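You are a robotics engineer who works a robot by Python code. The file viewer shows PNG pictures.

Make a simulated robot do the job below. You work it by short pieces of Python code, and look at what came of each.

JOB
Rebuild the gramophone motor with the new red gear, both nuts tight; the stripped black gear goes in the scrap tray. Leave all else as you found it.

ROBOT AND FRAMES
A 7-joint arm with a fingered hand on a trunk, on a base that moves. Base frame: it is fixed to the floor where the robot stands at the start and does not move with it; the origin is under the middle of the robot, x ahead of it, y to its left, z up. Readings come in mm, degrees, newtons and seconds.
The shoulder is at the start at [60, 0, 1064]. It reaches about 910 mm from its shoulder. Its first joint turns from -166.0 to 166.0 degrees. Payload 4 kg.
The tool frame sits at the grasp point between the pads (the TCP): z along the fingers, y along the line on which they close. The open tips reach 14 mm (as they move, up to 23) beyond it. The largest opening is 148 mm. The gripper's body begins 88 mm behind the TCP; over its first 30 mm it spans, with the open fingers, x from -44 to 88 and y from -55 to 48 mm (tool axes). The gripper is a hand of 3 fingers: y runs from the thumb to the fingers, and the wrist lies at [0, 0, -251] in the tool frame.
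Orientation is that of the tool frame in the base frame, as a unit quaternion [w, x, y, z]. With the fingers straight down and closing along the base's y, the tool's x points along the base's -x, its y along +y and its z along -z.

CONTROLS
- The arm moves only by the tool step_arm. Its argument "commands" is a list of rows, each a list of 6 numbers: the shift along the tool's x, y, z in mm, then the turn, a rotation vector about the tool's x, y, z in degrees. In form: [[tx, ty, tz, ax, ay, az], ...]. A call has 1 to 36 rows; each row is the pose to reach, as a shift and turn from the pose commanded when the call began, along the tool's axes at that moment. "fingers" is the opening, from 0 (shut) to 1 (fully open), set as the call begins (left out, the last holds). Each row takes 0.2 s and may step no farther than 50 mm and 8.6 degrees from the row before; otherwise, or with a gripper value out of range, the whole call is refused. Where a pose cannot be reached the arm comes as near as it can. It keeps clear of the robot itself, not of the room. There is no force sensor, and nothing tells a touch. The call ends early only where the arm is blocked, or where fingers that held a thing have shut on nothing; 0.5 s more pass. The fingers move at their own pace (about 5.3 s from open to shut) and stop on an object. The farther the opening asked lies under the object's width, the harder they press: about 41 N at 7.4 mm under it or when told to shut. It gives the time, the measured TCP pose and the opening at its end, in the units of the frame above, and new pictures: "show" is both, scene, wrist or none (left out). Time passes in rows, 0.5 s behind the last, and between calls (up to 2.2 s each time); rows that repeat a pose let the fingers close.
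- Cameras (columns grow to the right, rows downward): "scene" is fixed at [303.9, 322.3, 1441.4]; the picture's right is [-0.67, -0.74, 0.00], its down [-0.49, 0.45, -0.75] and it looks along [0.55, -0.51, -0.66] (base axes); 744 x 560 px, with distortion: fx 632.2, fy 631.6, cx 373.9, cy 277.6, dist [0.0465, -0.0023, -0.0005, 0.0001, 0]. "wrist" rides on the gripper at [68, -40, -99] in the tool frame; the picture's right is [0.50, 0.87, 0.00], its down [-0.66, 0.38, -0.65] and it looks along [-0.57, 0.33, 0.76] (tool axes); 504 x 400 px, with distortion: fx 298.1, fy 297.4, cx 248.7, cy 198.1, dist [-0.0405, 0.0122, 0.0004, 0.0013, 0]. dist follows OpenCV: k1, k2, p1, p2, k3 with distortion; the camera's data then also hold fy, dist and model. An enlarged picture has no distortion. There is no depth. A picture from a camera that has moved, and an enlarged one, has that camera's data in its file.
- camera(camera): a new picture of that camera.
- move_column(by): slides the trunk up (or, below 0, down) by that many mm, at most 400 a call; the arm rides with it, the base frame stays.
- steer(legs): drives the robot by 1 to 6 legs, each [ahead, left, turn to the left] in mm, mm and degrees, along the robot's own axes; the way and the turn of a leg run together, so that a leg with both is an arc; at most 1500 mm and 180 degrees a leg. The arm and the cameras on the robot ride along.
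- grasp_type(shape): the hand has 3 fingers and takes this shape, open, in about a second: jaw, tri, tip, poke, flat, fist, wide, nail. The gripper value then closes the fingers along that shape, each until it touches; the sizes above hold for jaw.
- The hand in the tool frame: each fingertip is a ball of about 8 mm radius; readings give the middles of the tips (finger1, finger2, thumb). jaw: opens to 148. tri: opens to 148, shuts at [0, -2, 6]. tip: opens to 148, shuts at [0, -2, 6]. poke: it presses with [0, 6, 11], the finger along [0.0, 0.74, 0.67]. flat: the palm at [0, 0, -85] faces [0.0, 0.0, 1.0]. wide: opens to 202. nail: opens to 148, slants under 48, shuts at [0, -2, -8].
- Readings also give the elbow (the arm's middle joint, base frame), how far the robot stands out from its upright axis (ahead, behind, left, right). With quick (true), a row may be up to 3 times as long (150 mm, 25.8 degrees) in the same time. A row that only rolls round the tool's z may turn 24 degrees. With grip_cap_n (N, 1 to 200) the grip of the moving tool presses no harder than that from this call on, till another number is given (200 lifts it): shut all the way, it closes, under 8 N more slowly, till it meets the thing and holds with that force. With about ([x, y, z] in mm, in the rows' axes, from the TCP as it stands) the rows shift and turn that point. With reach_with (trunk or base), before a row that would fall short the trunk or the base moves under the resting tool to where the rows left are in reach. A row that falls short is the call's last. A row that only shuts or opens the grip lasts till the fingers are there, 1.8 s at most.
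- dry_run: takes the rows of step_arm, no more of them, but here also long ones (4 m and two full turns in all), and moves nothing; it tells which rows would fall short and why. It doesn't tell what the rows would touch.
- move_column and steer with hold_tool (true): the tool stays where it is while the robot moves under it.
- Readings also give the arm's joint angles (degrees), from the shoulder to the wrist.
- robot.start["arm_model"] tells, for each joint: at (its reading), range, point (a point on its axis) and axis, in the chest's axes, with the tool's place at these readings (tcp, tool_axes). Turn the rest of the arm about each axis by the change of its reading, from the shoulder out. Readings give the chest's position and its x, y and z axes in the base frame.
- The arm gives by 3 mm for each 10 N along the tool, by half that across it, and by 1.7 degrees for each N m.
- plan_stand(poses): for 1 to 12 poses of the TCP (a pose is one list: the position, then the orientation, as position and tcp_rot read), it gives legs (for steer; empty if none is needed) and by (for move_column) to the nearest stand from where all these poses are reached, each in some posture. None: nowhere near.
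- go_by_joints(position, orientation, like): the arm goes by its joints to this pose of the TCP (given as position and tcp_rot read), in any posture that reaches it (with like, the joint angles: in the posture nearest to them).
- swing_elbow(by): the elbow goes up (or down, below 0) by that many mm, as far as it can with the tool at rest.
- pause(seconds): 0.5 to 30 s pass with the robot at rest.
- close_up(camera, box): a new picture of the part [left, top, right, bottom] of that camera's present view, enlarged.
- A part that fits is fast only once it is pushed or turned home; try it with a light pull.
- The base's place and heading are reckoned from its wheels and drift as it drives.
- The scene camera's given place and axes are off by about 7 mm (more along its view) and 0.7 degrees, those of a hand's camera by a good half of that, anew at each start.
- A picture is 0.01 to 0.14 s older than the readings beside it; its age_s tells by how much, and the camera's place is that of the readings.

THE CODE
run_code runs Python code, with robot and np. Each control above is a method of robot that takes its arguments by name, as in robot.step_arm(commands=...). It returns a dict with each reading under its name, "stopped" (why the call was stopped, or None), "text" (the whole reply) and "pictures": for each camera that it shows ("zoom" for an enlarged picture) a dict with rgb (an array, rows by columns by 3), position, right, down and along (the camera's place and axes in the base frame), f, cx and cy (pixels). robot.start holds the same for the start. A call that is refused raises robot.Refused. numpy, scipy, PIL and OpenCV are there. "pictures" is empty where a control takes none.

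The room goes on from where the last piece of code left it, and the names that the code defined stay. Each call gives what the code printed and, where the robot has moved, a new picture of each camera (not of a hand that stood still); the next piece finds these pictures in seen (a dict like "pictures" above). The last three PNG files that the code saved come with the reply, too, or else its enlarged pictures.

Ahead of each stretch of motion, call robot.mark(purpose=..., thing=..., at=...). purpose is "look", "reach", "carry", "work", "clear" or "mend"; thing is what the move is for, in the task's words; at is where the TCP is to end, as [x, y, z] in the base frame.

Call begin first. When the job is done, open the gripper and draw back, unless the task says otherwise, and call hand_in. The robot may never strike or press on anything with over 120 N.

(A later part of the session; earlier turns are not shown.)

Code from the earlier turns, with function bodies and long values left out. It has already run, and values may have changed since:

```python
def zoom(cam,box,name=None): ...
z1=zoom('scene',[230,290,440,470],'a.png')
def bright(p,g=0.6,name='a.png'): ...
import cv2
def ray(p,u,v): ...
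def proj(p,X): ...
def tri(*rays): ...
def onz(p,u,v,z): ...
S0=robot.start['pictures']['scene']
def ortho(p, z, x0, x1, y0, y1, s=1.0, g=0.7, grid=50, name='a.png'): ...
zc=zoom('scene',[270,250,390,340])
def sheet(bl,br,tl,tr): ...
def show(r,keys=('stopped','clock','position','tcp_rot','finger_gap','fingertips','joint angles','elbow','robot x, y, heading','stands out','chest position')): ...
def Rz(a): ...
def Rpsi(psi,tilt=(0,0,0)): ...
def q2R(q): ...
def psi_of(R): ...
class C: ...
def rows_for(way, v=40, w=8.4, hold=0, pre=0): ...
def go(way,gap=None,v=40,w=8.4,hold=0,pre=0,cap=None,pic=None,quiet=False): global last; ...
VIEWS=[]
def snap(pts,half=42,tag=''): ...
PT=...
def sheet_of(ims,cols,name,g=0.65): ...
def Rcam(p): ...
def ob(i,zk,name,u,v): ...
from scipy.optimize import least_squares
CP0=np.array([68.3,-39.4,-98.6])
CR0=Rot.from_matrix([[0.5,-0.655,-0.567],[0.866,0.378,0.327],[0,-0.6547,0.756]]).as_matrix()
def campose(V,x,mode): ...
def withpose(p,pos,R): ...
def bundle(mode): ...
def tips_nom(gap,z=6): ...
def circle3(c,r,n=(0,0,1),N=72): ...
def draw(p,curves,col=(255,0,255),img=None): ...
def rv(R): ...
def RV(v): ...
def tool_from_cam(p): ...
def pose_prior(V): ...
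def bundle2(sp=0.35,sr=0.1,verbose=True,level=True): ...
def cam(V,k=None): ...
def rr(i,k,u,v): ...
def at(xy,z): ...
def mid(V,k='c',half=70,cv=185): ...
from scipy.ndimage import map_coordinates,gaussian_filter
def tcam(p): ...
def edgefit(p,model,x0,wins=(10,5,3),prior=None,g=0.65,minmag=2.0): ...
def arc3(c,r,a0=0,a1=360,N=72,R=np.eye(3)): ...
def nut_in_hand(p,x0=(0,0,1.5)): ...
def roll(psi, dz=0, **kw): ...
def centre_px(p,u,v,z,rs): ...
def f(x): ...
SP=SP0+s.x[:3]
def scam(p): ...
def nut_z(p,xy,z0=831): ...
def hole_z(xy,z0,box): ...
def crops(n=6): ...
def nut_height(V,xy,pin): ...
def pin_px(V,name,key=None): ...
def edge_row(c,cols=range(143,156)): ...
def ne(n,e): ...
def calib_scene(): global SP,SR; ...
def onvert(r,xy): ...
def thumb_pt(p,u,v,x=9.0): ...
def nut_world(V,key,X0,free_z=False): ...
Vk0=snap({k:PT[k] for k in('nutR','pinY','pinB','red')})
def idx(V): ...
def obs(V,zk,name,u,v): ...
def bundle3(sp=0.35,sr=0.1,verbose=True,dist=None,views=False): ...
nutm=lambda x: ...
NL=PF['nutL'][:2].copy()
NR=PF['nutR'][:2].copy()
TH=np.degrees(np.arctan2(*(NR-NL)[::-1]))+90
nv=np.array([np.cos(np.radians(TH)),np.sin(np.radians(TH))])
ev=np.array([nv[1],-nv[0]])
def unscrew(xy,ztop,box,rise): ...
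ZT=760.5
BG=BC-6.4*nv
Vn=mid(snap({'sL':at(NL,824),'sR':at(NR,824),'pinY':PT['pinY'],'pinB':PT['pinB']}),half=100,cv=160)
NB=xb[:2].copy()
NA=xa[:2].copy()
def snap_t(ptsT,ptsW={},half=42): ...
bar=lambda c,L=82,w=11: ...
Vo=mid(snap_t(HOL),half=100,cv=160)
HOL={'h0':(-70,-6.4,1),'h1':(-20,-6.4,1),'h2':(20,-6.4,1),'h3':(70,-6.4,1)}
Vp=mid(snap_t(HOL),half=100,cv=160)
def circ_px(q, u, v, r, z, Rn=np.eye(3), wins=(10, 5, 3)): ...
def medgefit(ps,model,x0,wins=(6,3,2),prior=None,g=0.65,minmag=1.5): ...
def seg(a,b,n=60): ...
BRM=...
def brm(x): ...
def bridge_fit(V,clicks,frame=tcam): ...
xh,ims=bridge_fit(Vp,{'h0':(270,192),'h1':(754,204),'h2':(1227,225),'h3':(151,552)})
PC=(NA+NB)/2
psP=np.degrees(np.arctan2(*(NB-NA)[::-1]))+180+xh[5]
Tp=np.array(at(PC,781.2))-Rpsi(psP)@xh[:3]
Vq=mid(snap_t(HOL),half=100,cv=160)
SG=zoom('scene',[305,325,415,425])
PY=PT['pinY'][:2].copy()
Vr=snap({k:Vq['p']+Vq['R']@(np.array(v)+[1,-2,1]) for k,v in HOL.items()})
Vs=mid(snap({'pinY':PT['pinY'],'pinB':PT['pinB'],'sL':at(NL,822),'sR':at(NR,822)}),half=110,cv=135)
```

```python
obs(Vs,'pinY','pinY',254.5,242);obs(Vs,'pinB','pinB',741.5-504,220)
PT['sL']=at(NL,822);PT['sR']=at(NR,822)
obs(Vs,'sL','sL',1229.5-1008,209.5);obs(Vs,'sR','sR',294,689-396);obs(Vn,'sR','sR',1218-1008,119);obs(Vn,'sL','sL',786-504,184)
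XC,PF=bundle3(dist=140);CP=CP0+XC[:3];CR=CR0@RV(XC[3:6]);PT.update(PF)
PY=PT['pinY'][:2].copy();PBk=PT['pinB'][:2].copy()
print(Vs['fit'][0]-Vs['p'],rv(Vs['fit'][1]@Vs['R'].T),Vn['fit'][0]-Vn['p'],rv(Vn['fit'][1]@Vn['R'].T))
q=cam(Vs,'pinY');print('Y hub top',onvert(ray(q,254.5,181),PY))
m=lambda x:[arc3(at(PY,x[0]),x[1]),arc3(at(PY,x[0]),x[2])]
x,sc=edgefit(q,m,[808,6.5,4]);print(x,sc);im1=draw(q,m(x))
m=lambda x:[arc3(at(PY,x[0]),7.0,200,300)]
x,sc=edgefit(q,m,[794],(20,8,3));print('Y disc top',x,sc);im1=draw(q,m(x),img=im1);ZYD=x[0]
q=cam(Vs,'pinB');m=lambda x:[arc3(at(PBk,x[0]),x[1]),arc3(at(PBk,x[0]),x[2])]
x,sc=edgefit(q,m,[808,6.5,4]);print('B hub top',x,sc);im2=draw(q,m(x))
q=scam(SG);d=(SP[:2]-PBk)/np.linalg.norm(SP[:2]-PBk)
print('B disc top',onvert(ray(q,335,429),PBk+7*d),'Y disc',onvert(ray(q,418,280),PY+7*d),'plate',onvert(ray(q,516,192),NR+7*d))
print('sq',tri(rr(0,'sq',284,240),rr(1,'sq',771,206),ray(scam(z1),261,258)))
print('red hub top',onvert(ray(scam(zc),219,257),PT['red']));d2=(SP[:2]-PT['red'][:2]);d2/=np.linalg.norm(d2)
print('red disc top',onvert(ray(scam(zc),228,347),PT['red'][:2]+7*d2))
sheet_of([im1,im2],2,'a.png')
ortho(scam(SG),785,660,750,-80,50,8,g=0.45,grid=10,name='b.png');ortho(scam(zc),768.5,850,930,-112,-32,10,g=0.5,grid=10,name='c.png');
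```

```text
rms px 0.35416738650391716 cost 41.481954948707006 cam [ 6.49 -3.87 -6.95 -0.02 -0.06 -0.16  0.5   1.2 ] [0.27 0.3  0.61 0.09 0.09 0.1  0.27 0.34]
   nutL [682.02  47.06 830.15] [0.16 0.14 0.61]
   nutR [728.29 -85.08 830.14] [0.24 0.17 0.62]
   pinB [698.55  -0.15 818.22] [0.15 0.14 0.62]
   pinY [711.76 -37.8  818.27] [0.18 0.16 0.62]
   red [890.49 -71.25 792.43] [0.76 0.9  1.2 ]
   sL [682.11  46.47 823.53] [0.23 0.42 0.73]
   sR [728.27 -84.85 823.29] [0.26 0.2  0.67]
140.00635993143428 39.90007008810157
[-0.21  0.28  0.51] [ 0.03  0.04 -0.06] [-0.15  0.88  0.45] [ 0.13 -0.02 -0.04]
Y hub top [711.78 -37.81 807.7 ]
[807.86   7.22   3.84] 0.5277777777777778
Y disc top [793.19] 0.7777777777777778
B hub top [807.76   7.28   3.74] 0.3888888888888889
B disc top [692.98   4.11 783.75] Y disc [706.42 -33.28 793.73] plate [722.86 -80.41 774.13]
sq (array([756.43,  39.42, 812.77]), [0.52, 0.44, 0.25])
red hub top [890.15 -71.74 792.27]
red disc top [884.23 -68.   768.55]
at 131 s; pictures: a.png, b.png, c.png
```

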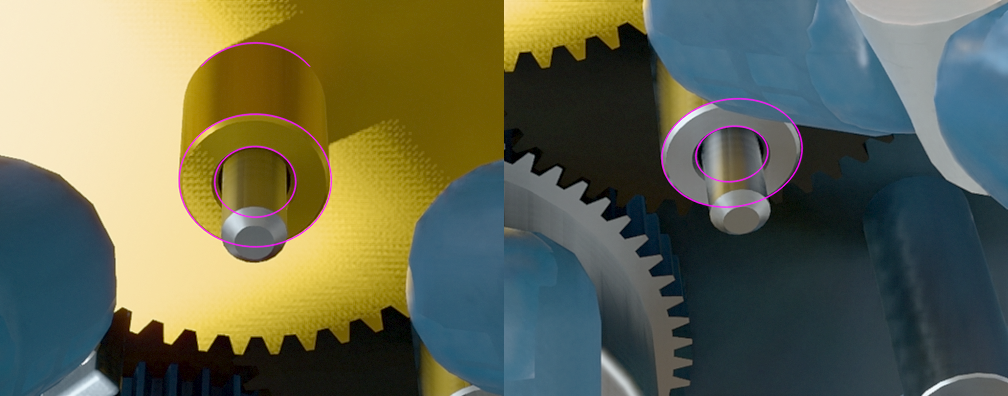

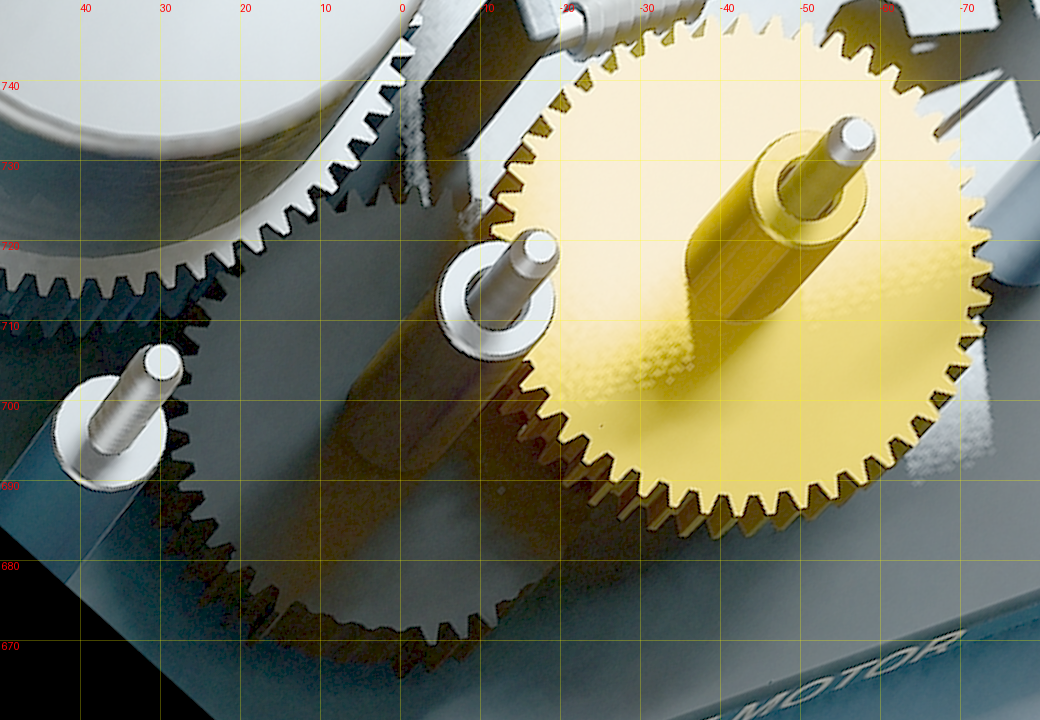

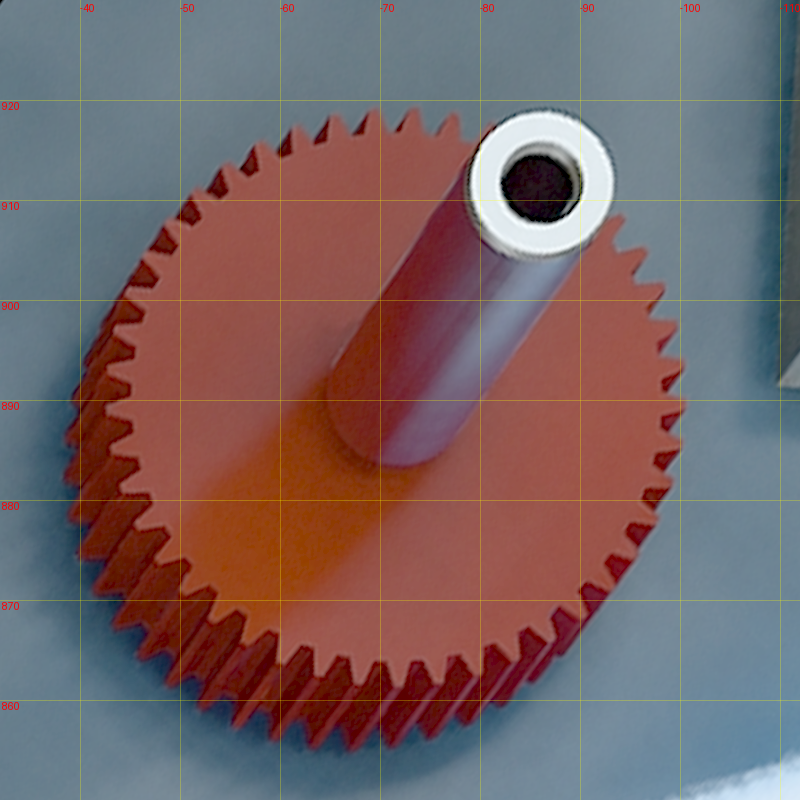

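```python
NL=PT['nutL'][:2].copy();NR=PT['nutR'][:2].copy()
GY=PY+[0.1,-0.2]
robot.mark(purpose='reach',thing='yellow gear',at=at(GY,808.8))
go([(at(GY,820),None,14),(at(GY,808.8),None,6)])
go([(None,None)],gap=0,cap=10)
Vt=mid(snap({'pinY':at(PY,810)}),half=110,cv=185)
robot.mark(purpose='carry',thing='yellow gear',at=[716,149,794])
go([(at(GY,821),None,3),(at(GY,866),None,7.5)])
Vu=mid(snap_t({'hub':(0,0,1)}),half=110,cv=185)
sheet_of([Vt['z']['pinY']['rgb'],Vt['z']['c']['rgb'],Vu['z']['hub']['rgb'],Vu['z']['c']['rgb']],2,'a.png',0.55)
SG2=zoom('scene',[305,315,425,425]);bright(SG2,0.5,'b.png')
```

```text
t 131.8 cmd [711.86 -38.   808.8 ] 40 err [0.94 0.1  1.  ] [-0.04  0.11 -0.01] gap 28.9 [[18.7, 11.2, 5.7], [-19.4, 11.2, 5.9], [0.0, -21.5, 6.2]] j7 -101.8
t 133.3 cmd [711.86 -38.   808.8 ] 40 err [-0.16  0.9   0.9 ] [-0.04  0.11 -0.01] gap 11.6 [[10.7, 5.7, 5.0], [-12.0, 5.9, 5.2], [0.3, -11.9, 5.1]] j7 -101.7
t 135.9 cmd [711.86 -38.   866.  ] 40 err [ 0.14 -1.1   1.3 ] [-0.04  0.11 -0.01] gap 11.6 [[10.7, 5.7, 5.0], [-12.0, 5.9, 5.2], [0.3, -11.9, 5.1]] j7 -106.7
at 136 s; pictures: scene, wrist, a.png, b.png
```

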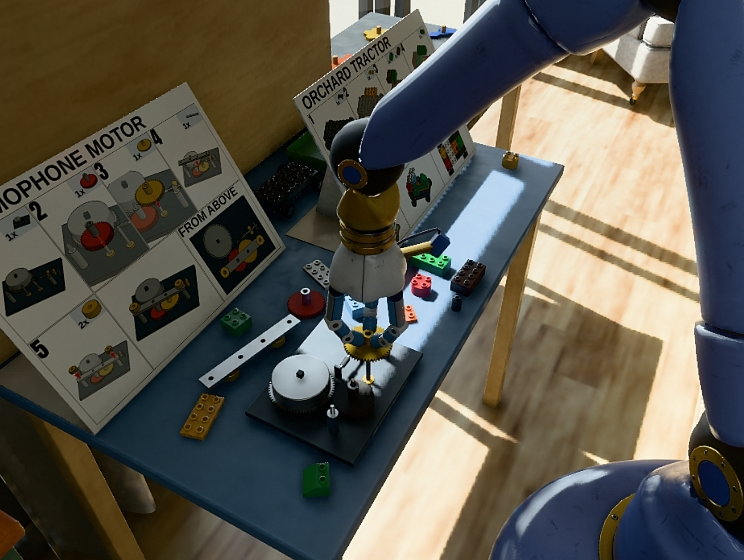

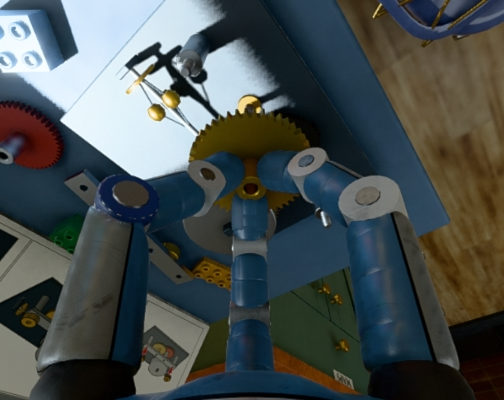

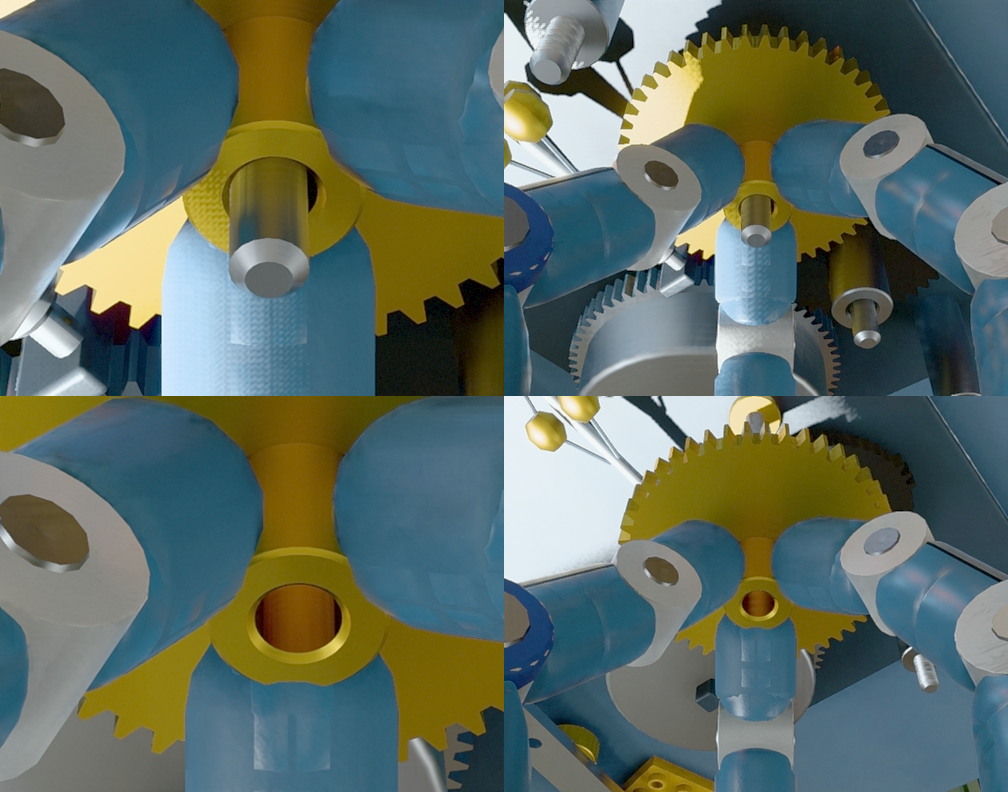

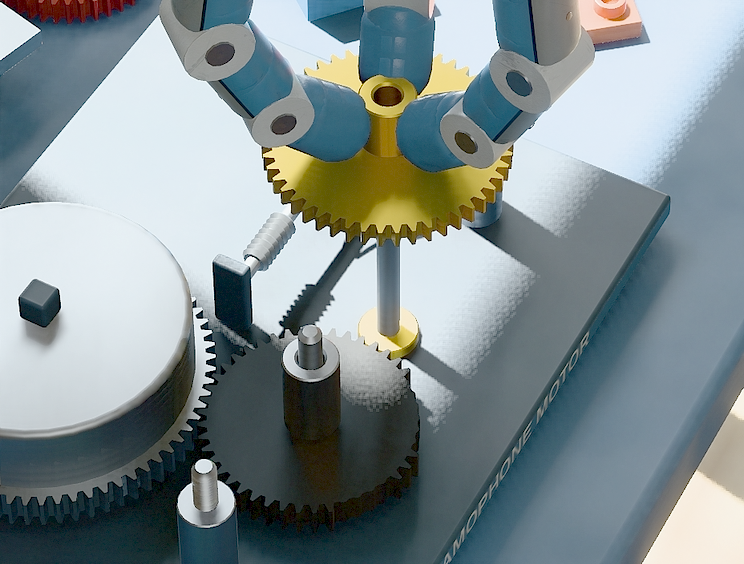

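```python
d=(SP[:2]-PY)/np.linalg.norm(SP[:2]-PY);print('washer top',onvert(ray(scam(SG2),389,336),PY+3*d))
YP=np.array([716.,146.])
robot.mark(purpose='carry',thing='yellow gear',at=at(YP,793.3))
go([(at(GY+[0,15],871),None,16),(at(YP-[0,25],871),None,30),(at(YP,850),None,18),(at(YP,803),None,24),(at(YP,793.2),None,3.3)])
Vv=mid(snap_t({'hub':(0,0,1)}),half=110,cv=185)
hubm=lambda x:[arc3(x[:3],6.75),arc3(x[:3],3.95)]
def hub_in_hand(V,x0=(0,0,1.2),key='hub'):
    best=None
    for dz in(0,-1,1,-2,2):
        for dy in(-0.8,0,0.8):
            x,sc=edgefit(tcam(V['z'][key]),hubm,np.array(x0)+[0,dy,dz])
            if best is None or sc>best[1]: best=(x,sc)
    return best
print(hub_in_hand(Vu),hub_in_hand(Vv))
sheet_of([Vu['z']['c']['rgb'],Vv['z']['c']['rgb'],draw(tcam(Vv['z']['hub']),hubm(hub_in_hand(Vv)[0]))],3,'a.png',0.55)
bright(zoom('scene',[170,370,330,500]),0.5,'b.png')
```

```text
washer top [709.23 -36.13 776.73]
t 138.7 cmd [716.  146.  793.2] 40 err [-0.7  0.   0.1] [ 0.04 -0.11 -0.01] gap 11.6 [[10.7, 5.7, 5.0], [-12.0, 5.9, 5.2], [0.3, -11.9, 5.1]] j7 -78.3
(array([ 2.12, -0.41, -2.39]), 0.5555555555555556) (array([ 1.83, -0.19, -1.96]), 0.6111111111111112)
at 139 s; pictures: scene, wrist, a.png, b.png
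```

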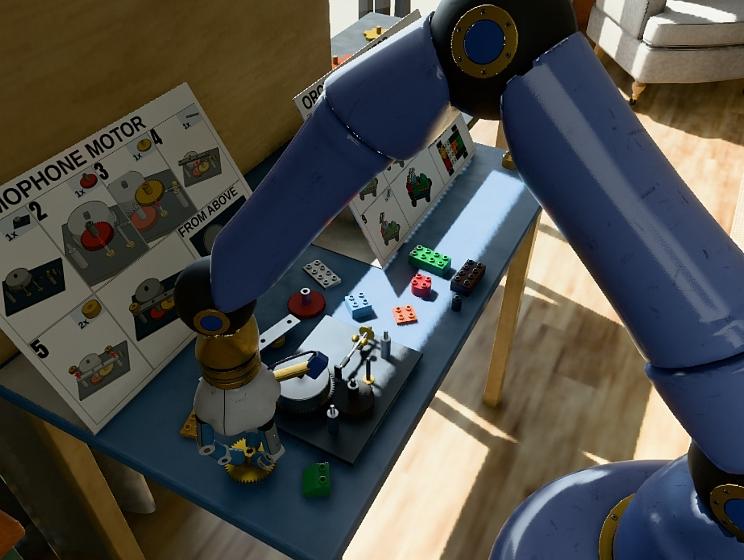

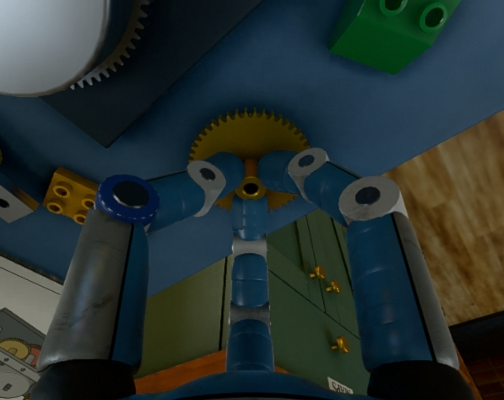

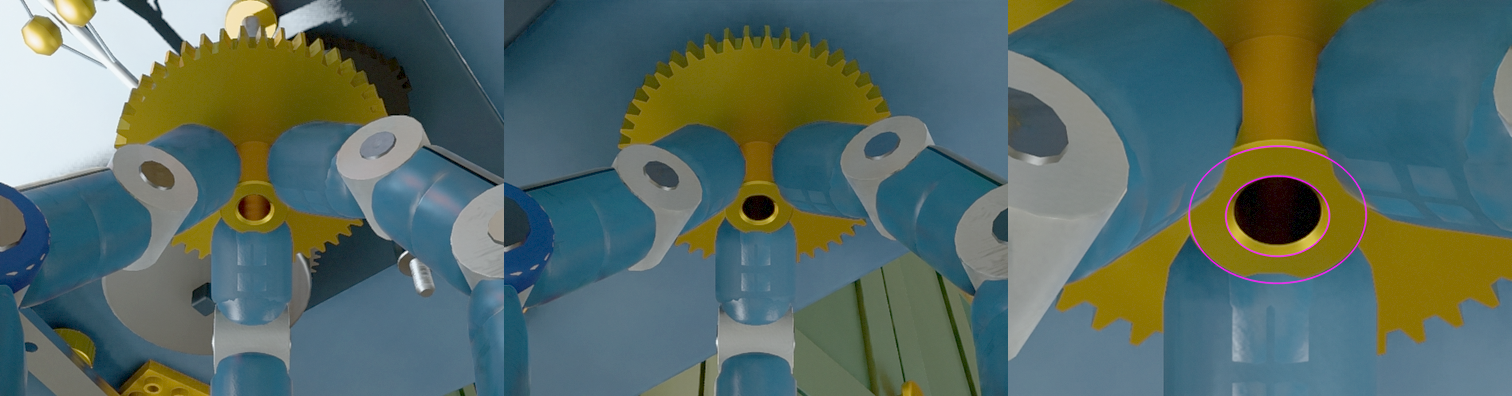

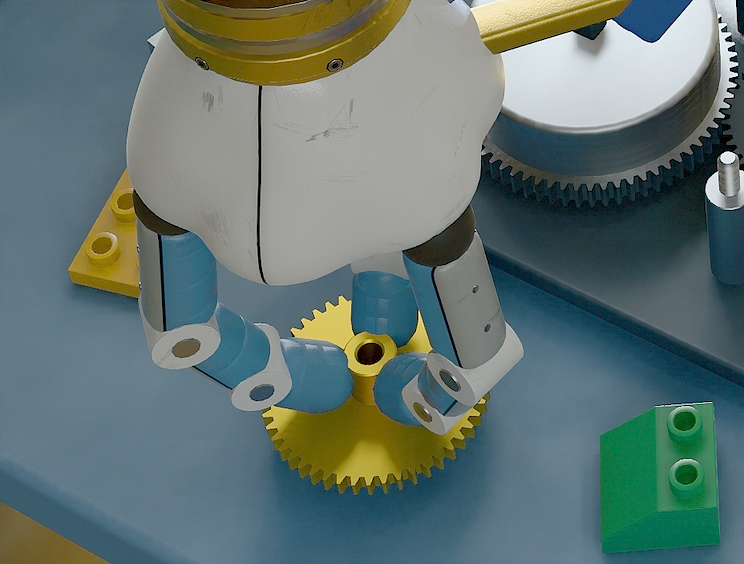

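```python
go([(at(YP,792.2),None)],quiet=True)
robot.mark(purpose='clear',thing='yellow gear',at=at(YP,820))
go([(at(YP,820),None,14)],gap=28,pre=1)
Vw=mid(snap({'hub':at(YP,792)}),half=110,cv=140)
GB=PBk+[0.1,-0.2]
robot.mark(purpose='reach',thing='black gear',at=at(GB,807))
go([(at(YP-[2,15],848),44,20),(at(GB+[2,25],852),54,32),(at(GB,838),55,15)])
Vx=mid(snap({'pinB':PT['pinB'],'pinY':PT['pinY'],'sL':PT['sL']}),half=110,cv=140)
sheet_of([Vw['z']['hub']['rgb'],Vw['z']['c']['rgb']]+[draw(cam(Vx,k),[PT['pinB'],PT['pinY'],PT['sL']]) for k in Vx['z']],3,'a.png',0.5)
bright(zoom('scene',[200,340,400,500]),0.5,'b.png')
```

```text
t 141.1 cmd [716. 146. 820.] 40 err [-1.1  0.3  1. ] [ 0.23 -0.28 -0.12] gap 28.3 [[19.1, 10.8, 6.0], [-18.9, 10.8, 5.9], [0.3, -21.5, 6.6]] j7 -79.9
t 143.1 cmd [698.65  -0.35 838.  ] 55 err [-0.75  0.05 -0.7 ] [ 0.26 -0.25  0.18] gap 28.4 [[19.1, 10.8, 6.0], [-18.9, 10.8, 5.9], [0.3, -21.5, 6.6]] j7 -110.6
at 143 s; pictures: scene, wrist, a.png, b.png
```

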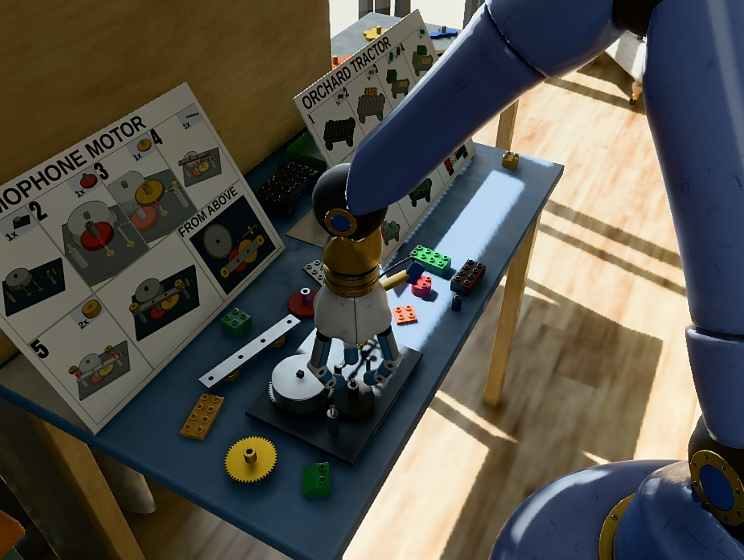

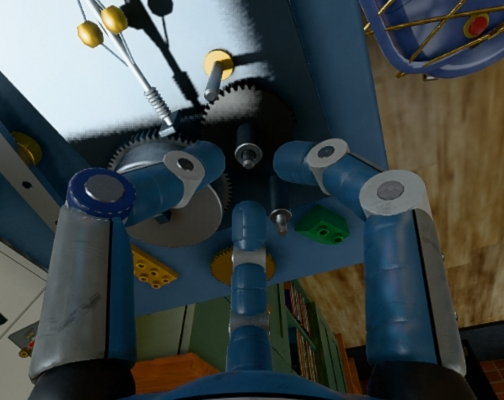

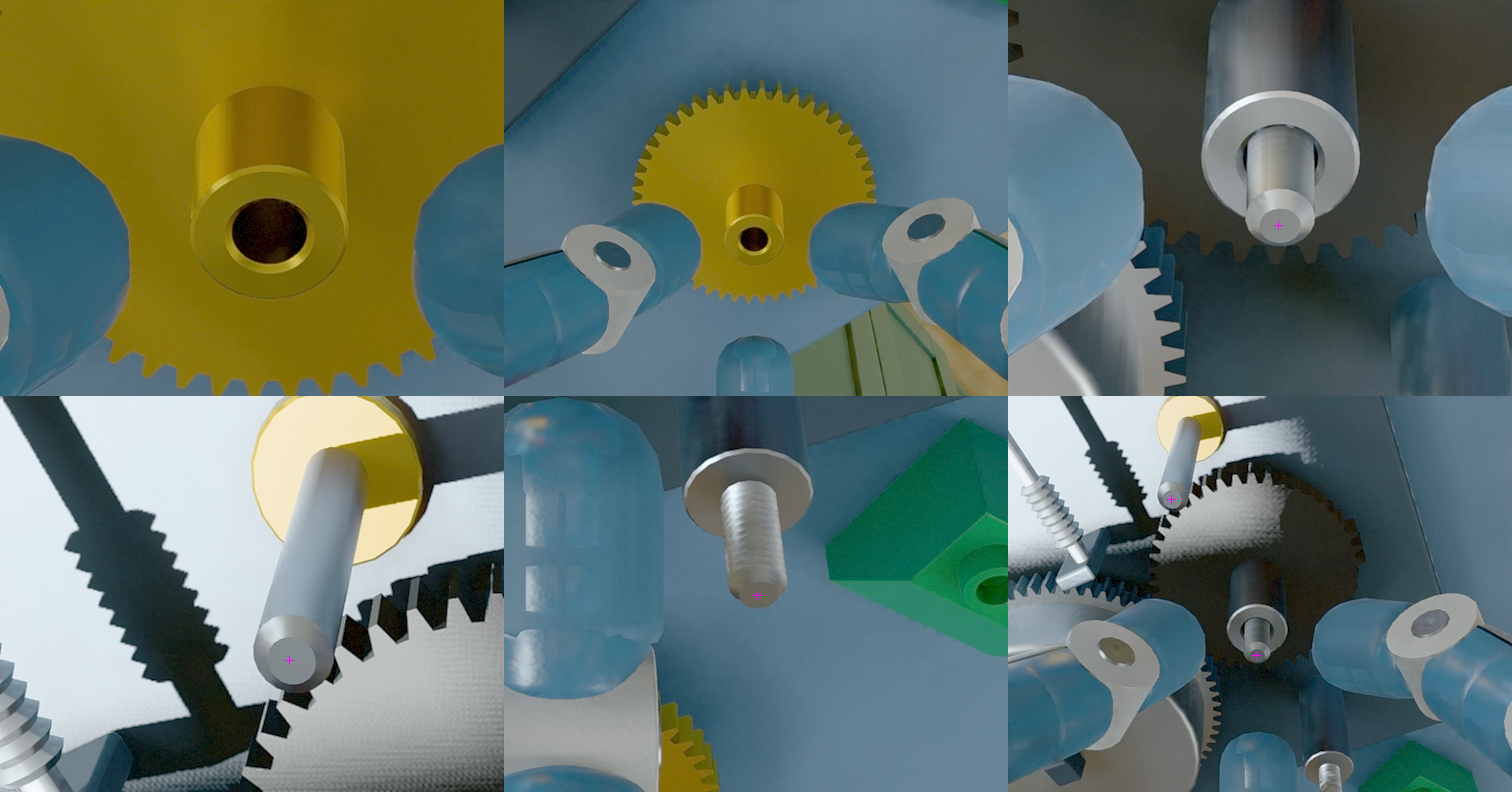

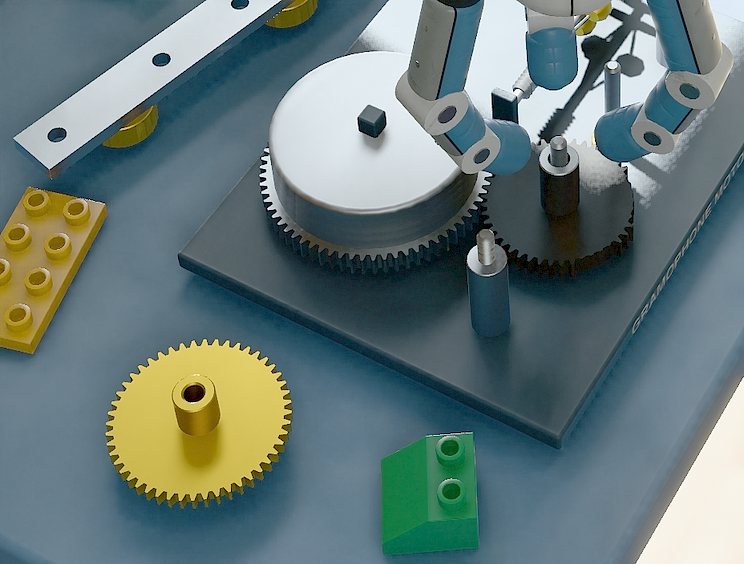

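```python
go([(at(GB,820),None,18),(at(GB,808.6),None,6)])
go([(None,None)],gap=0,cap=12)
Vy=mid(snap({'pinB':at(PBk,810)}),half=110,cv=185)
robot.mark(purpose='carry',thing='black gear',at=[1230,-400,800])
go([(at(GB,821),None,3.2),(at(GB,870),None,8.2)])
Vz=mid(snap_t({'hub':(0,0,1)}),half=110,cv=185)
sheet_of([Vy['z']['pinB']['rgb'],Vy['z']['c']['rgb'],Vz['z']['hub']['rgb'],Vz['z']['c']['rgb']],2,'a.png',0.55)
SG3=zoom('scene',[285,325,405,435]);bright(SG3,0.5,'b.png')
zt_=zoom('scene',[270,110,350,190]);q=scam(zt_)
b=onz(q,214,358,ZT);print('tray corner bottom',b,b[:2]@nv,b[:2]@ev);t=onvert(ray(q,205,272),b);print(t)
for uv in((358,145),(476,355)): X=onz(q,*uv,t[2]);print(X,X[:2]@nv,X[:2]@ev)
for uv in((0,385),(345,117)): X=onz(q,*uv,ZT);print('table rear',X,X[:2]@nv,X[:2]@ev)
q=scam(S0)
A=onz(q,383,268,762);B=onz(q,477,157,762)
for P,uv in((A,(292,99)),(B,(419,9))):
    o,d=ray(q,*uv);e3=(B-A)/np.linalg.norm(B-A);X=o+d*((P-o)@e3)/(d@e3);print('sheet',P[:2]@nv,P[:2]@ev,'top',X[:2]@nv,X[:2]@ev,X[2])
for nm,uv,z in(('corner',(564,165),ZT),('leg',(492,405),0),('table2 corner',(537,44),740),('chair leg',(634,104),0)):
    X=onz(q,*uv,z);print(nm,X,X[:2]@nv,X[:2]@ev)
print(np.array([247.8,-68.8])@nv,np.array([247.8,-68.8])@ev)
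```

```text
t 144.2 cmd [698.65  -0.35 808.6 ] 55 err [0.95 1.25 0.4 ] [ 0.11 -0.2   0.18] gap 28.4 [[19.1, 10.8, 6.0], [-18.9, 10.8, 5.9], [0.3, -21.5, 6.6]] j7 -107.6
t 145.5 cmd [698.65  -0.35 808.6 ] 55 err [1.25 1.15 0.1 ] [ 0.11 -0.2   0.18] gap 10.0 [[11.1, 5.6, 6.5], [-10.5, 5.8, 6.4], [-0.3, -11.0, 5.6]] j7 -107.6
t 147.9 cmd [698.65  -0.35 870.  ] 55 err [ 0.55 -0.25  0.7 ] [ 0.11 -0.2   0.18] gap 10.1 [[10.5, 6.1, 5.0], [-11.0, 6.0, 6.2], [-0.2, -12.6, 6.6]] j7 -113.7
tray corner bottom [1249.41 -302.52  760.5 ] 1080.1793426465854 696.9525889515702
[1249.52 -302.34  788.54]
[1278.38 -379.58  788.54] 1082.172174565009 779.2573503123524
[1164.02 -331.51  788.54] 990.0086267837046 696.2198764849778
table rear [1278.12 -248.42  760.5 ] 1125.1006608415832 655.3195470844877
table rear [1336.58 -417.68  760.5 ] 1124.5843643998169 834.3962974063722
sheet 755.174718447975 495.0415002951037 top 910.9544546159484 497.6334021294851 1019.6596998607592
sheet 748.5135615780368 895.3935684204496 top 897.7249487641276 897.8761844376008 1028.428060242212
corner [ 865.61 -707.34  760.5 ] 584.5093685098421 952.8706272462935
leg [ 880.26 -656.18   -0.  ] 615.1839243934445 909.3825527215942
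table2 corner [ 1308.6  -1213.95   740.  ] 836.0335824777575 1577.0728533617446
chair leg [ 1586.8  -2578.64     0.  ] 649.4829773690359 2957.277187767209
211.33968901425183 146.53946856515935
at 148 s; pictures: scene, wrist, a.png, b.png
```

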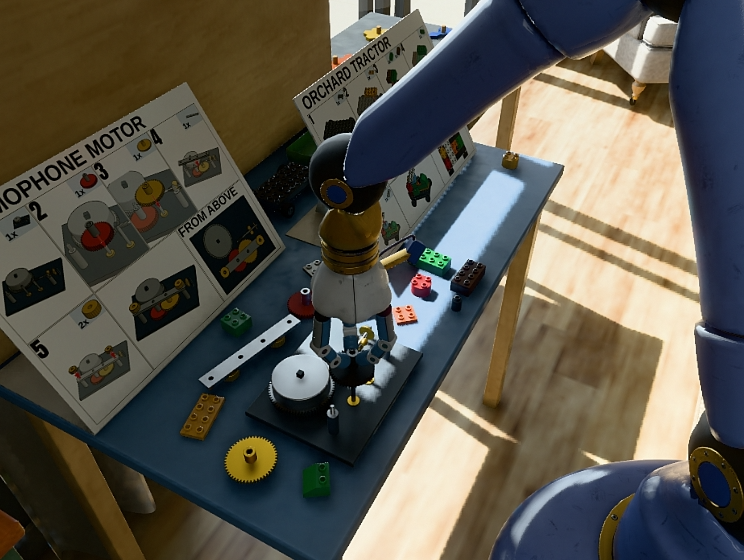

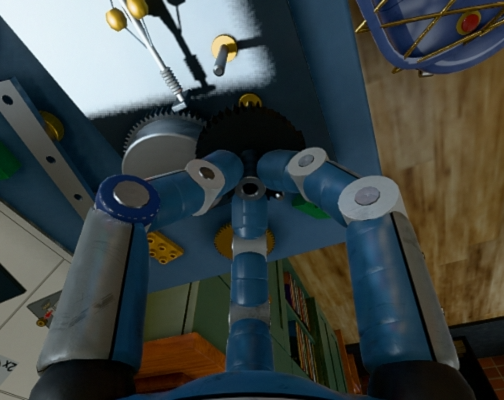

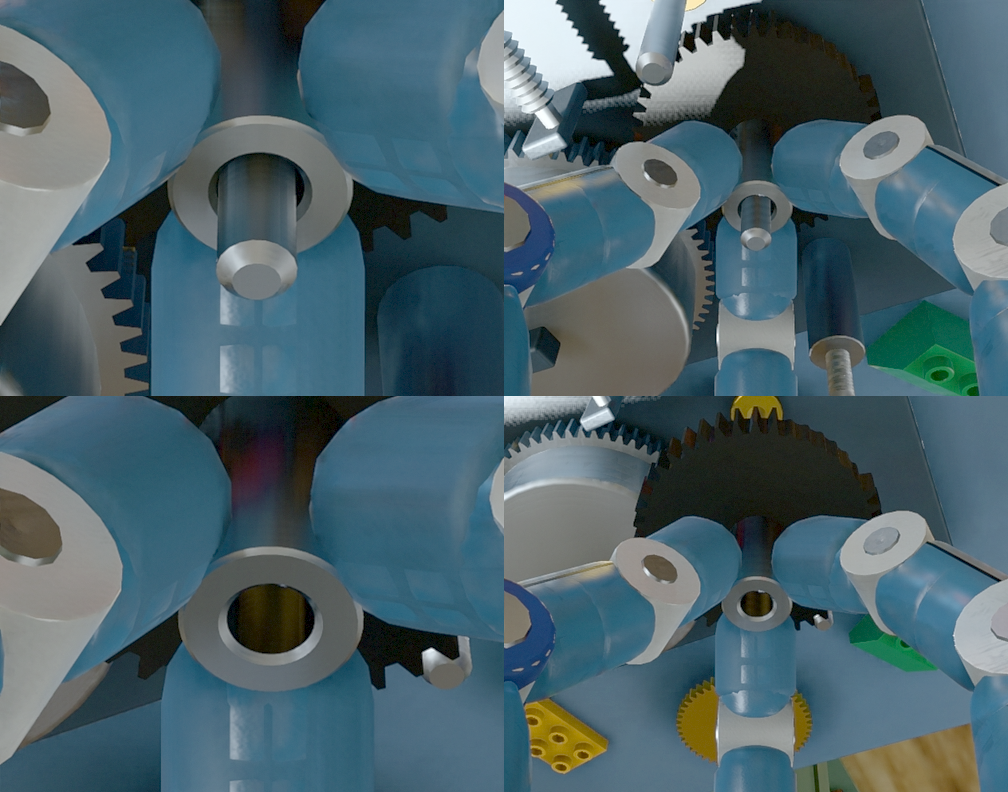

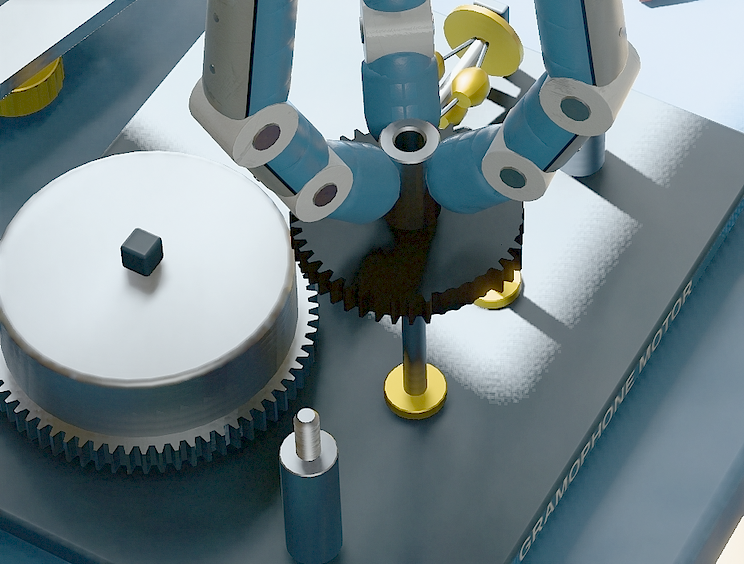

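```python
AX=np.array([247.8,-68.8]);HD=33.1
def torob(X): return np.append(Rz(-HD)[:2,:2]@(np.array(X[:2])-AX),X[2])
X,e=tri(ray(cam(Vz),468,23),ray(cam(VIEWS[3]),152,139));print('estop',torob(X),e)
Sn=robot.camera(camera='scene')['pictures']['scene'];q=scam(Sn)
for uv in((490,556),(520,503),(560,474),(600,462)):
    print(uv,[torob(onz(q,*uv,z))[:2] for z in(800,850,900)])
def tangent(r):
    o,d=r;t=((AX-o[:2])@d[:2])/(d[:2]@d[:2]);X=o+t*d;return round(float(np.linalg.norm(X[:2]-AX))),torob(X)
for i,uv in((3,(140,200)),(3,(135,260)),(3,(228,360)),(3,(200,305)),(4,(322,350)),(4,(345,305))):
    print(i,uv,tangent(ray(cam(VIEWS[i]),*uv)))
for uv in((357,5),(375,50),(400,70),(450,73),(500,65)):
    print('base',[torob(onz(cam(Vz),*uv,z))[:2] for z in(100,200,300)])
sheet_of([cv2.resize(VIEWS[i]['full']['rgb'],None,fx=1.5,fy=1.5,interpolation=cv2.INTER_CUBIC)[::-1,::-1] for i in(3,4)],2,'a.png')
sheet_of([cv2.resize(V['full']['rgb'],None,fx=2,fy=2,interpolation=cv2.INTER_CUBIC)[::-1,::-1] for V in(Vk0,)],1,'b.png')
for uv in((470,125),(500,88),(537,44)):
    X=onz(scam(S0),*uv,745);print(X[:2]@nv,X[:2]@ev)
```

```text
estop [ 66.61 132.37 252.76] [3.65, 3.65]
(490, 556) [array([222.34, -20.36]), array([225.84,   4.26]), array([229.33,  28.88])]
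(520, 503) [array([197.45, -86.25]), array([202.88, -56.49]), array([208.32, -26.73])]
(560, 474) [array([ 156.83, -133.31]), array([165.43, -99.88]), array([174.04, -66.45])]
(600, 462) [array([ 113.4 , -160.94]), array([ 125.39, -125.36]), array([137.38, -89.78])]
3 (140, 200) (114, array([ 52.11, 101.21, 505.9 ]))
3 (135, 260) (80, array([ 31.7 ,  73.12, 657.74]))
3 (228, 360) (116, array([  -3.8 , -115.91,  823.7 ]))
3 (200, 305) (59, array([ -8.43, -58.55, 726.03]))
4 (322, 350) (232, array([184.61, 140.32, 809.74]))
4 (345, 305) (184, array([134.01, 125.74, 735.83]))
base [array([221.9 ,  -1.95]), array([237.86, -31.08]), array([253.82, -60.2 ])]
base [array([228.68, 126.76]), array([243.86,  82.93]), array([259.05,  39.11])]
base [array([193.01, 221.05]), array([212.27, 166.45]), array([231.53, 111.86])]
base [array([ 80.19, 316.77]), array([112.34, 251.24]), array([144.48, 185.71])]
base [array([-40.3 , 379.73]), array([  5.61, 307.01]), array([ 51.51, 234.29])]
822.0657501834711 1044.2094921250903
827.8059563072959 1254.5825983392674
832.924449732633 1564.3745592799899
at 148 s; pictures: a.png, b.png
```

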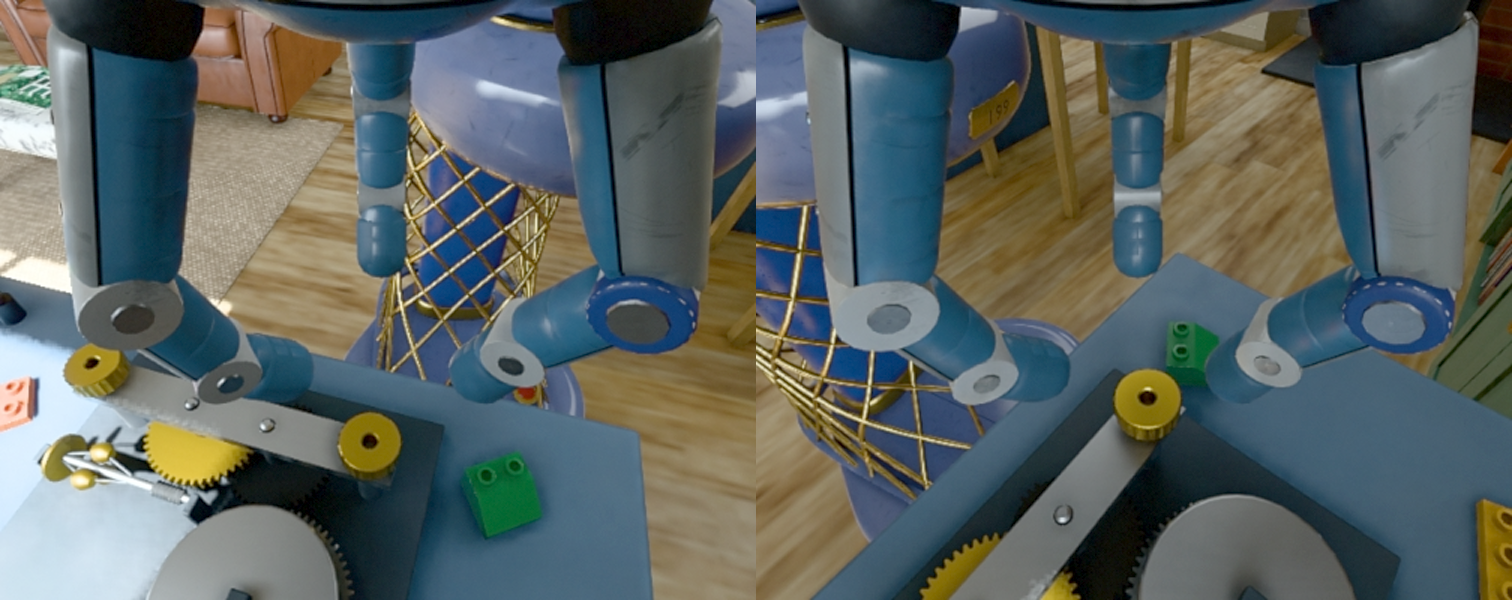

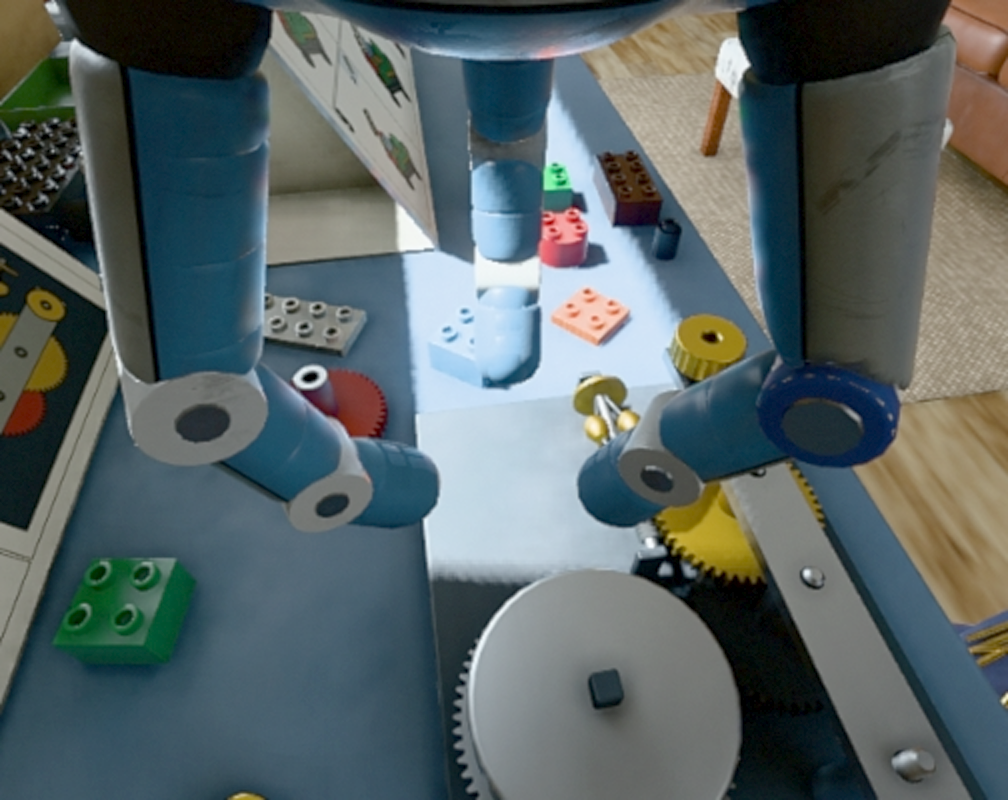

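```python
def NE(X): return np.array([X[:2]@nv,X[:2]@ev,X[2]])
print('stool leg',NE(onz(cam(Vk0),149,322,0)),NE(onz(cam(VIEWS[2]),648-504,316,0)))
print('armchair foot',NE(onz(cam(VIEWS[3]),504-185,400-80,0)),'chair leg',NE(onz(cam(VIEWS[4]),504-211,400-144,0)))
print('tray rim',[NE(onz(cam(Vk0),504-u/2,400-v/2,788.5)) for u,v in((45,58),(75,108),(2,110))])
zq=zoom('scene',[240,100,400,260]);q=scam(zq)
print('foot',[NE(onz(q,*uv,763)) for uv in((248,475),(358,370),(357,392),(505,440))],'chassis',[NE(onz(q,*uv,790)) for uv in((270,220),(367,250),(215,368))])
def ortho_ne(p,z,n0,n1,e0,e1,s=1.0,g=0.7,grid=100,name='a.png'):
    q=withpose(p,Rz(-TH)@p['position'],Rz(-TH)@Rcam(p));return ortho(q,z,n0,n1,-e1,-e0,s,g,grid,name)
ortho_ne(cam(VIEWS[2]),0,-500,900,-200,1800,0.5,grid=200,name='a.png');ortho_ne(cam(VIEWS[3]),0,-700,700,-200,1800,0.5,grid=200,name='b.png');
```

```text
stool leg [-247.97 2025.89   -0.  ] [-244.25 2028.58    0.  ]
armchair foot [-1076.23  1179.23     0.  ] chair leg [-247.6  -603.49   -0.  ]
tray rim [array([1079.52,  807.42,  788.5 ]), array([1017.3,  688.1,  788.5]), array([1073.32,  694.84,  788.5 ])]
foot [array([944.82, 489.78, 763.  ]), array([945.12, 591.21, 763.  ]), array([935.14, 574.45, 763.  ]), array([848.34, 575.73, 763.  ])] chassis [array([1041.15,  655.94,  790.  ]), array([978.62, 655.96, 790.  ]), array([986.92, 526.32, 790.  ])]
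at 148 s; pictures: a.png, b.png
```

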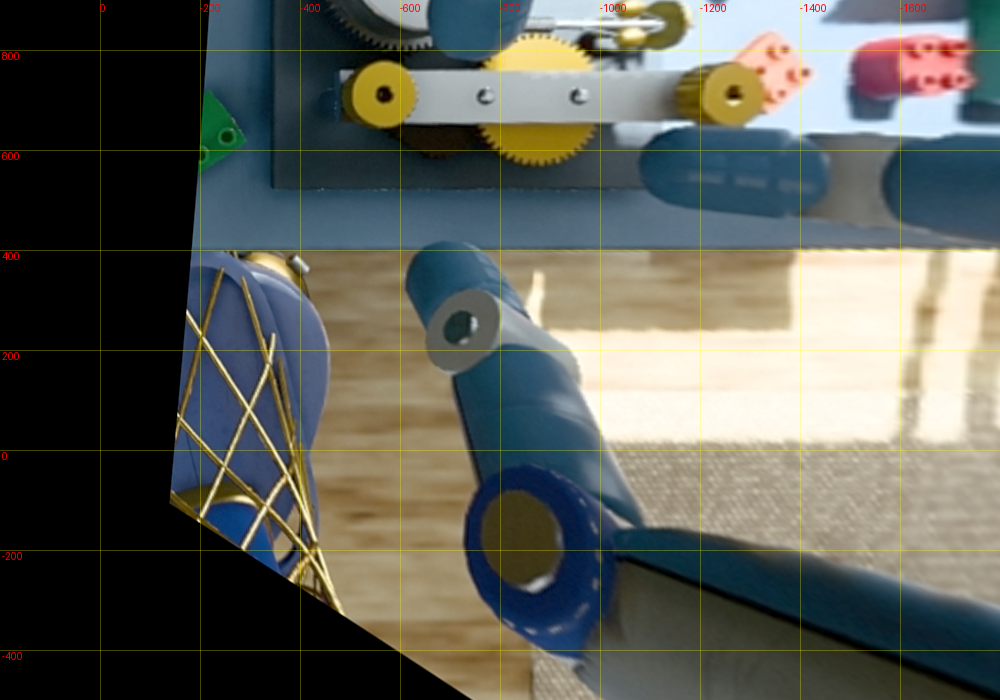

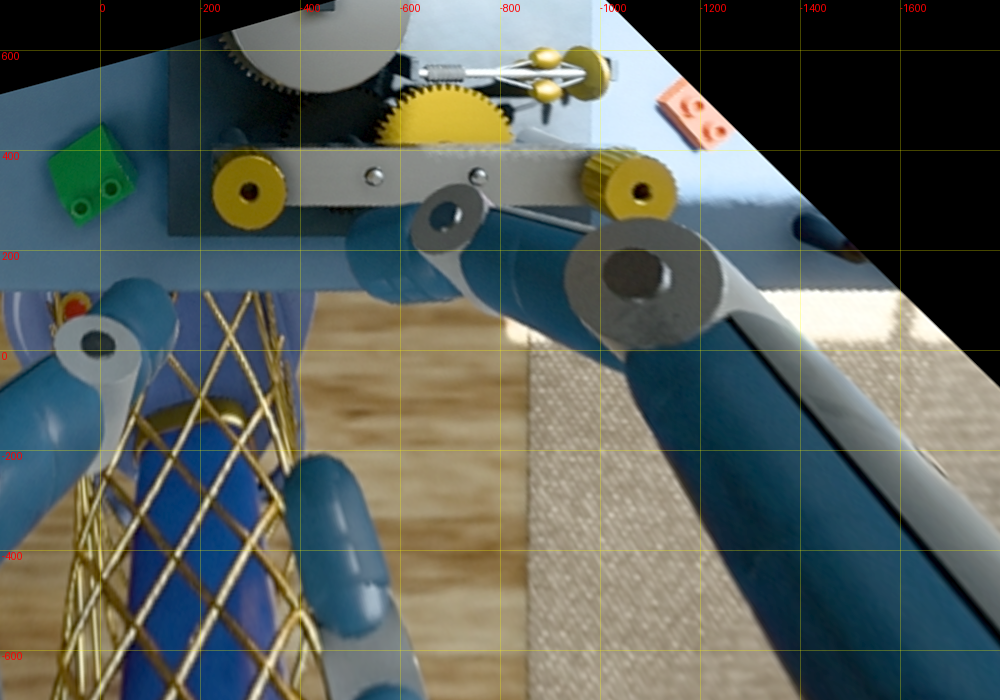

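```python
tgt=ne(345,615);dth=10-HD
dloc=Rz(-(HD+dth/2))[:2,:2]@(tgt-AX)/np.sinc(np.radians(dth/2)/np.pi);print(tgt,dloc,dth)
robot.mark(purpose='carry',thing='black gear to the scrap tray',at=at(ne(1025,751),797))
go([(at(GB+[8,10],992),-101.5-dth)])
r=robot.move_column(by=85);show(r)
assert not r['stopped']
r=robot.steer(legs=[[float(dloc[0]),float(dloc[1]),float(dth)]]);show(r);last=r
print(NE(np.array(r['position'])),NE(np.array(r['robot x, y, heading'])))
```

```text
[ 528.22 -467.15] [ 115.28 -476.73] -23.1
t 151.5 cmd [706.65   9.65 992.  ] -78.4 err [0.25 0.15 0.9 ] [-0.07 -0.09 -0.24] gap 10.0 [[10.5, 6.1, 5.0], [-10.5, 6.1, 6.2], [0.2, -11.9, 6.0]] j7 0.3
{'stopped': None, 'clock': 153.1, 'position': [706.4, 10.3, 1076.7], 'tcp_rot': [0.002, 0.632, 0.775, 0.001], 'finger_gap': 9.9, 'fingertips': [[10.5, 6.1, 5.0], [-10.0, 5.2, 6.4], [0.2, -11.9, 6.0]], 'joint angles': [44.6, 15.0, 21.2, 107.7, -6.5, 58.3, 0.7], 'elbow': [419.1, -46.8, 1466.8], 'robot x, y, heading': [247.8, -68.8, 33.1], 'stands out': [481.0, 329.0, 338.0, 316.0], 'chest position': [246.9, -68.9, 1148.5]}
{'stopped': None, 'clock': 156.0, 'position': [982.7, -570.4, 1077.5], 'tcp_rot': [0.001, 0.773, 0.634, 0.0], 'finger_gap': 9.9, 'fingertips': [[10.5, 6.1, 5.0], [-10.0, 5.2, 6.4], [0.2, -11.9, 6.0]], 'joint angles': [44.6, 15.0, 21.2, 107.6, -6.4, 58.4, 0.6], 'elbow': [692.3, -511.4, 1467.9], 'robot x, y, heading': [531.4, -463.3, 10.1], 'stands out': [481.0, 340.0, 337.0, 316.0], 'chest position': [528.8, -464.1, 1148.9]}
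[ 740.15  862.11 1077.5 ] [349.27 612.41  10.1 ]
at 156 s; pictures: scene, wrist
```

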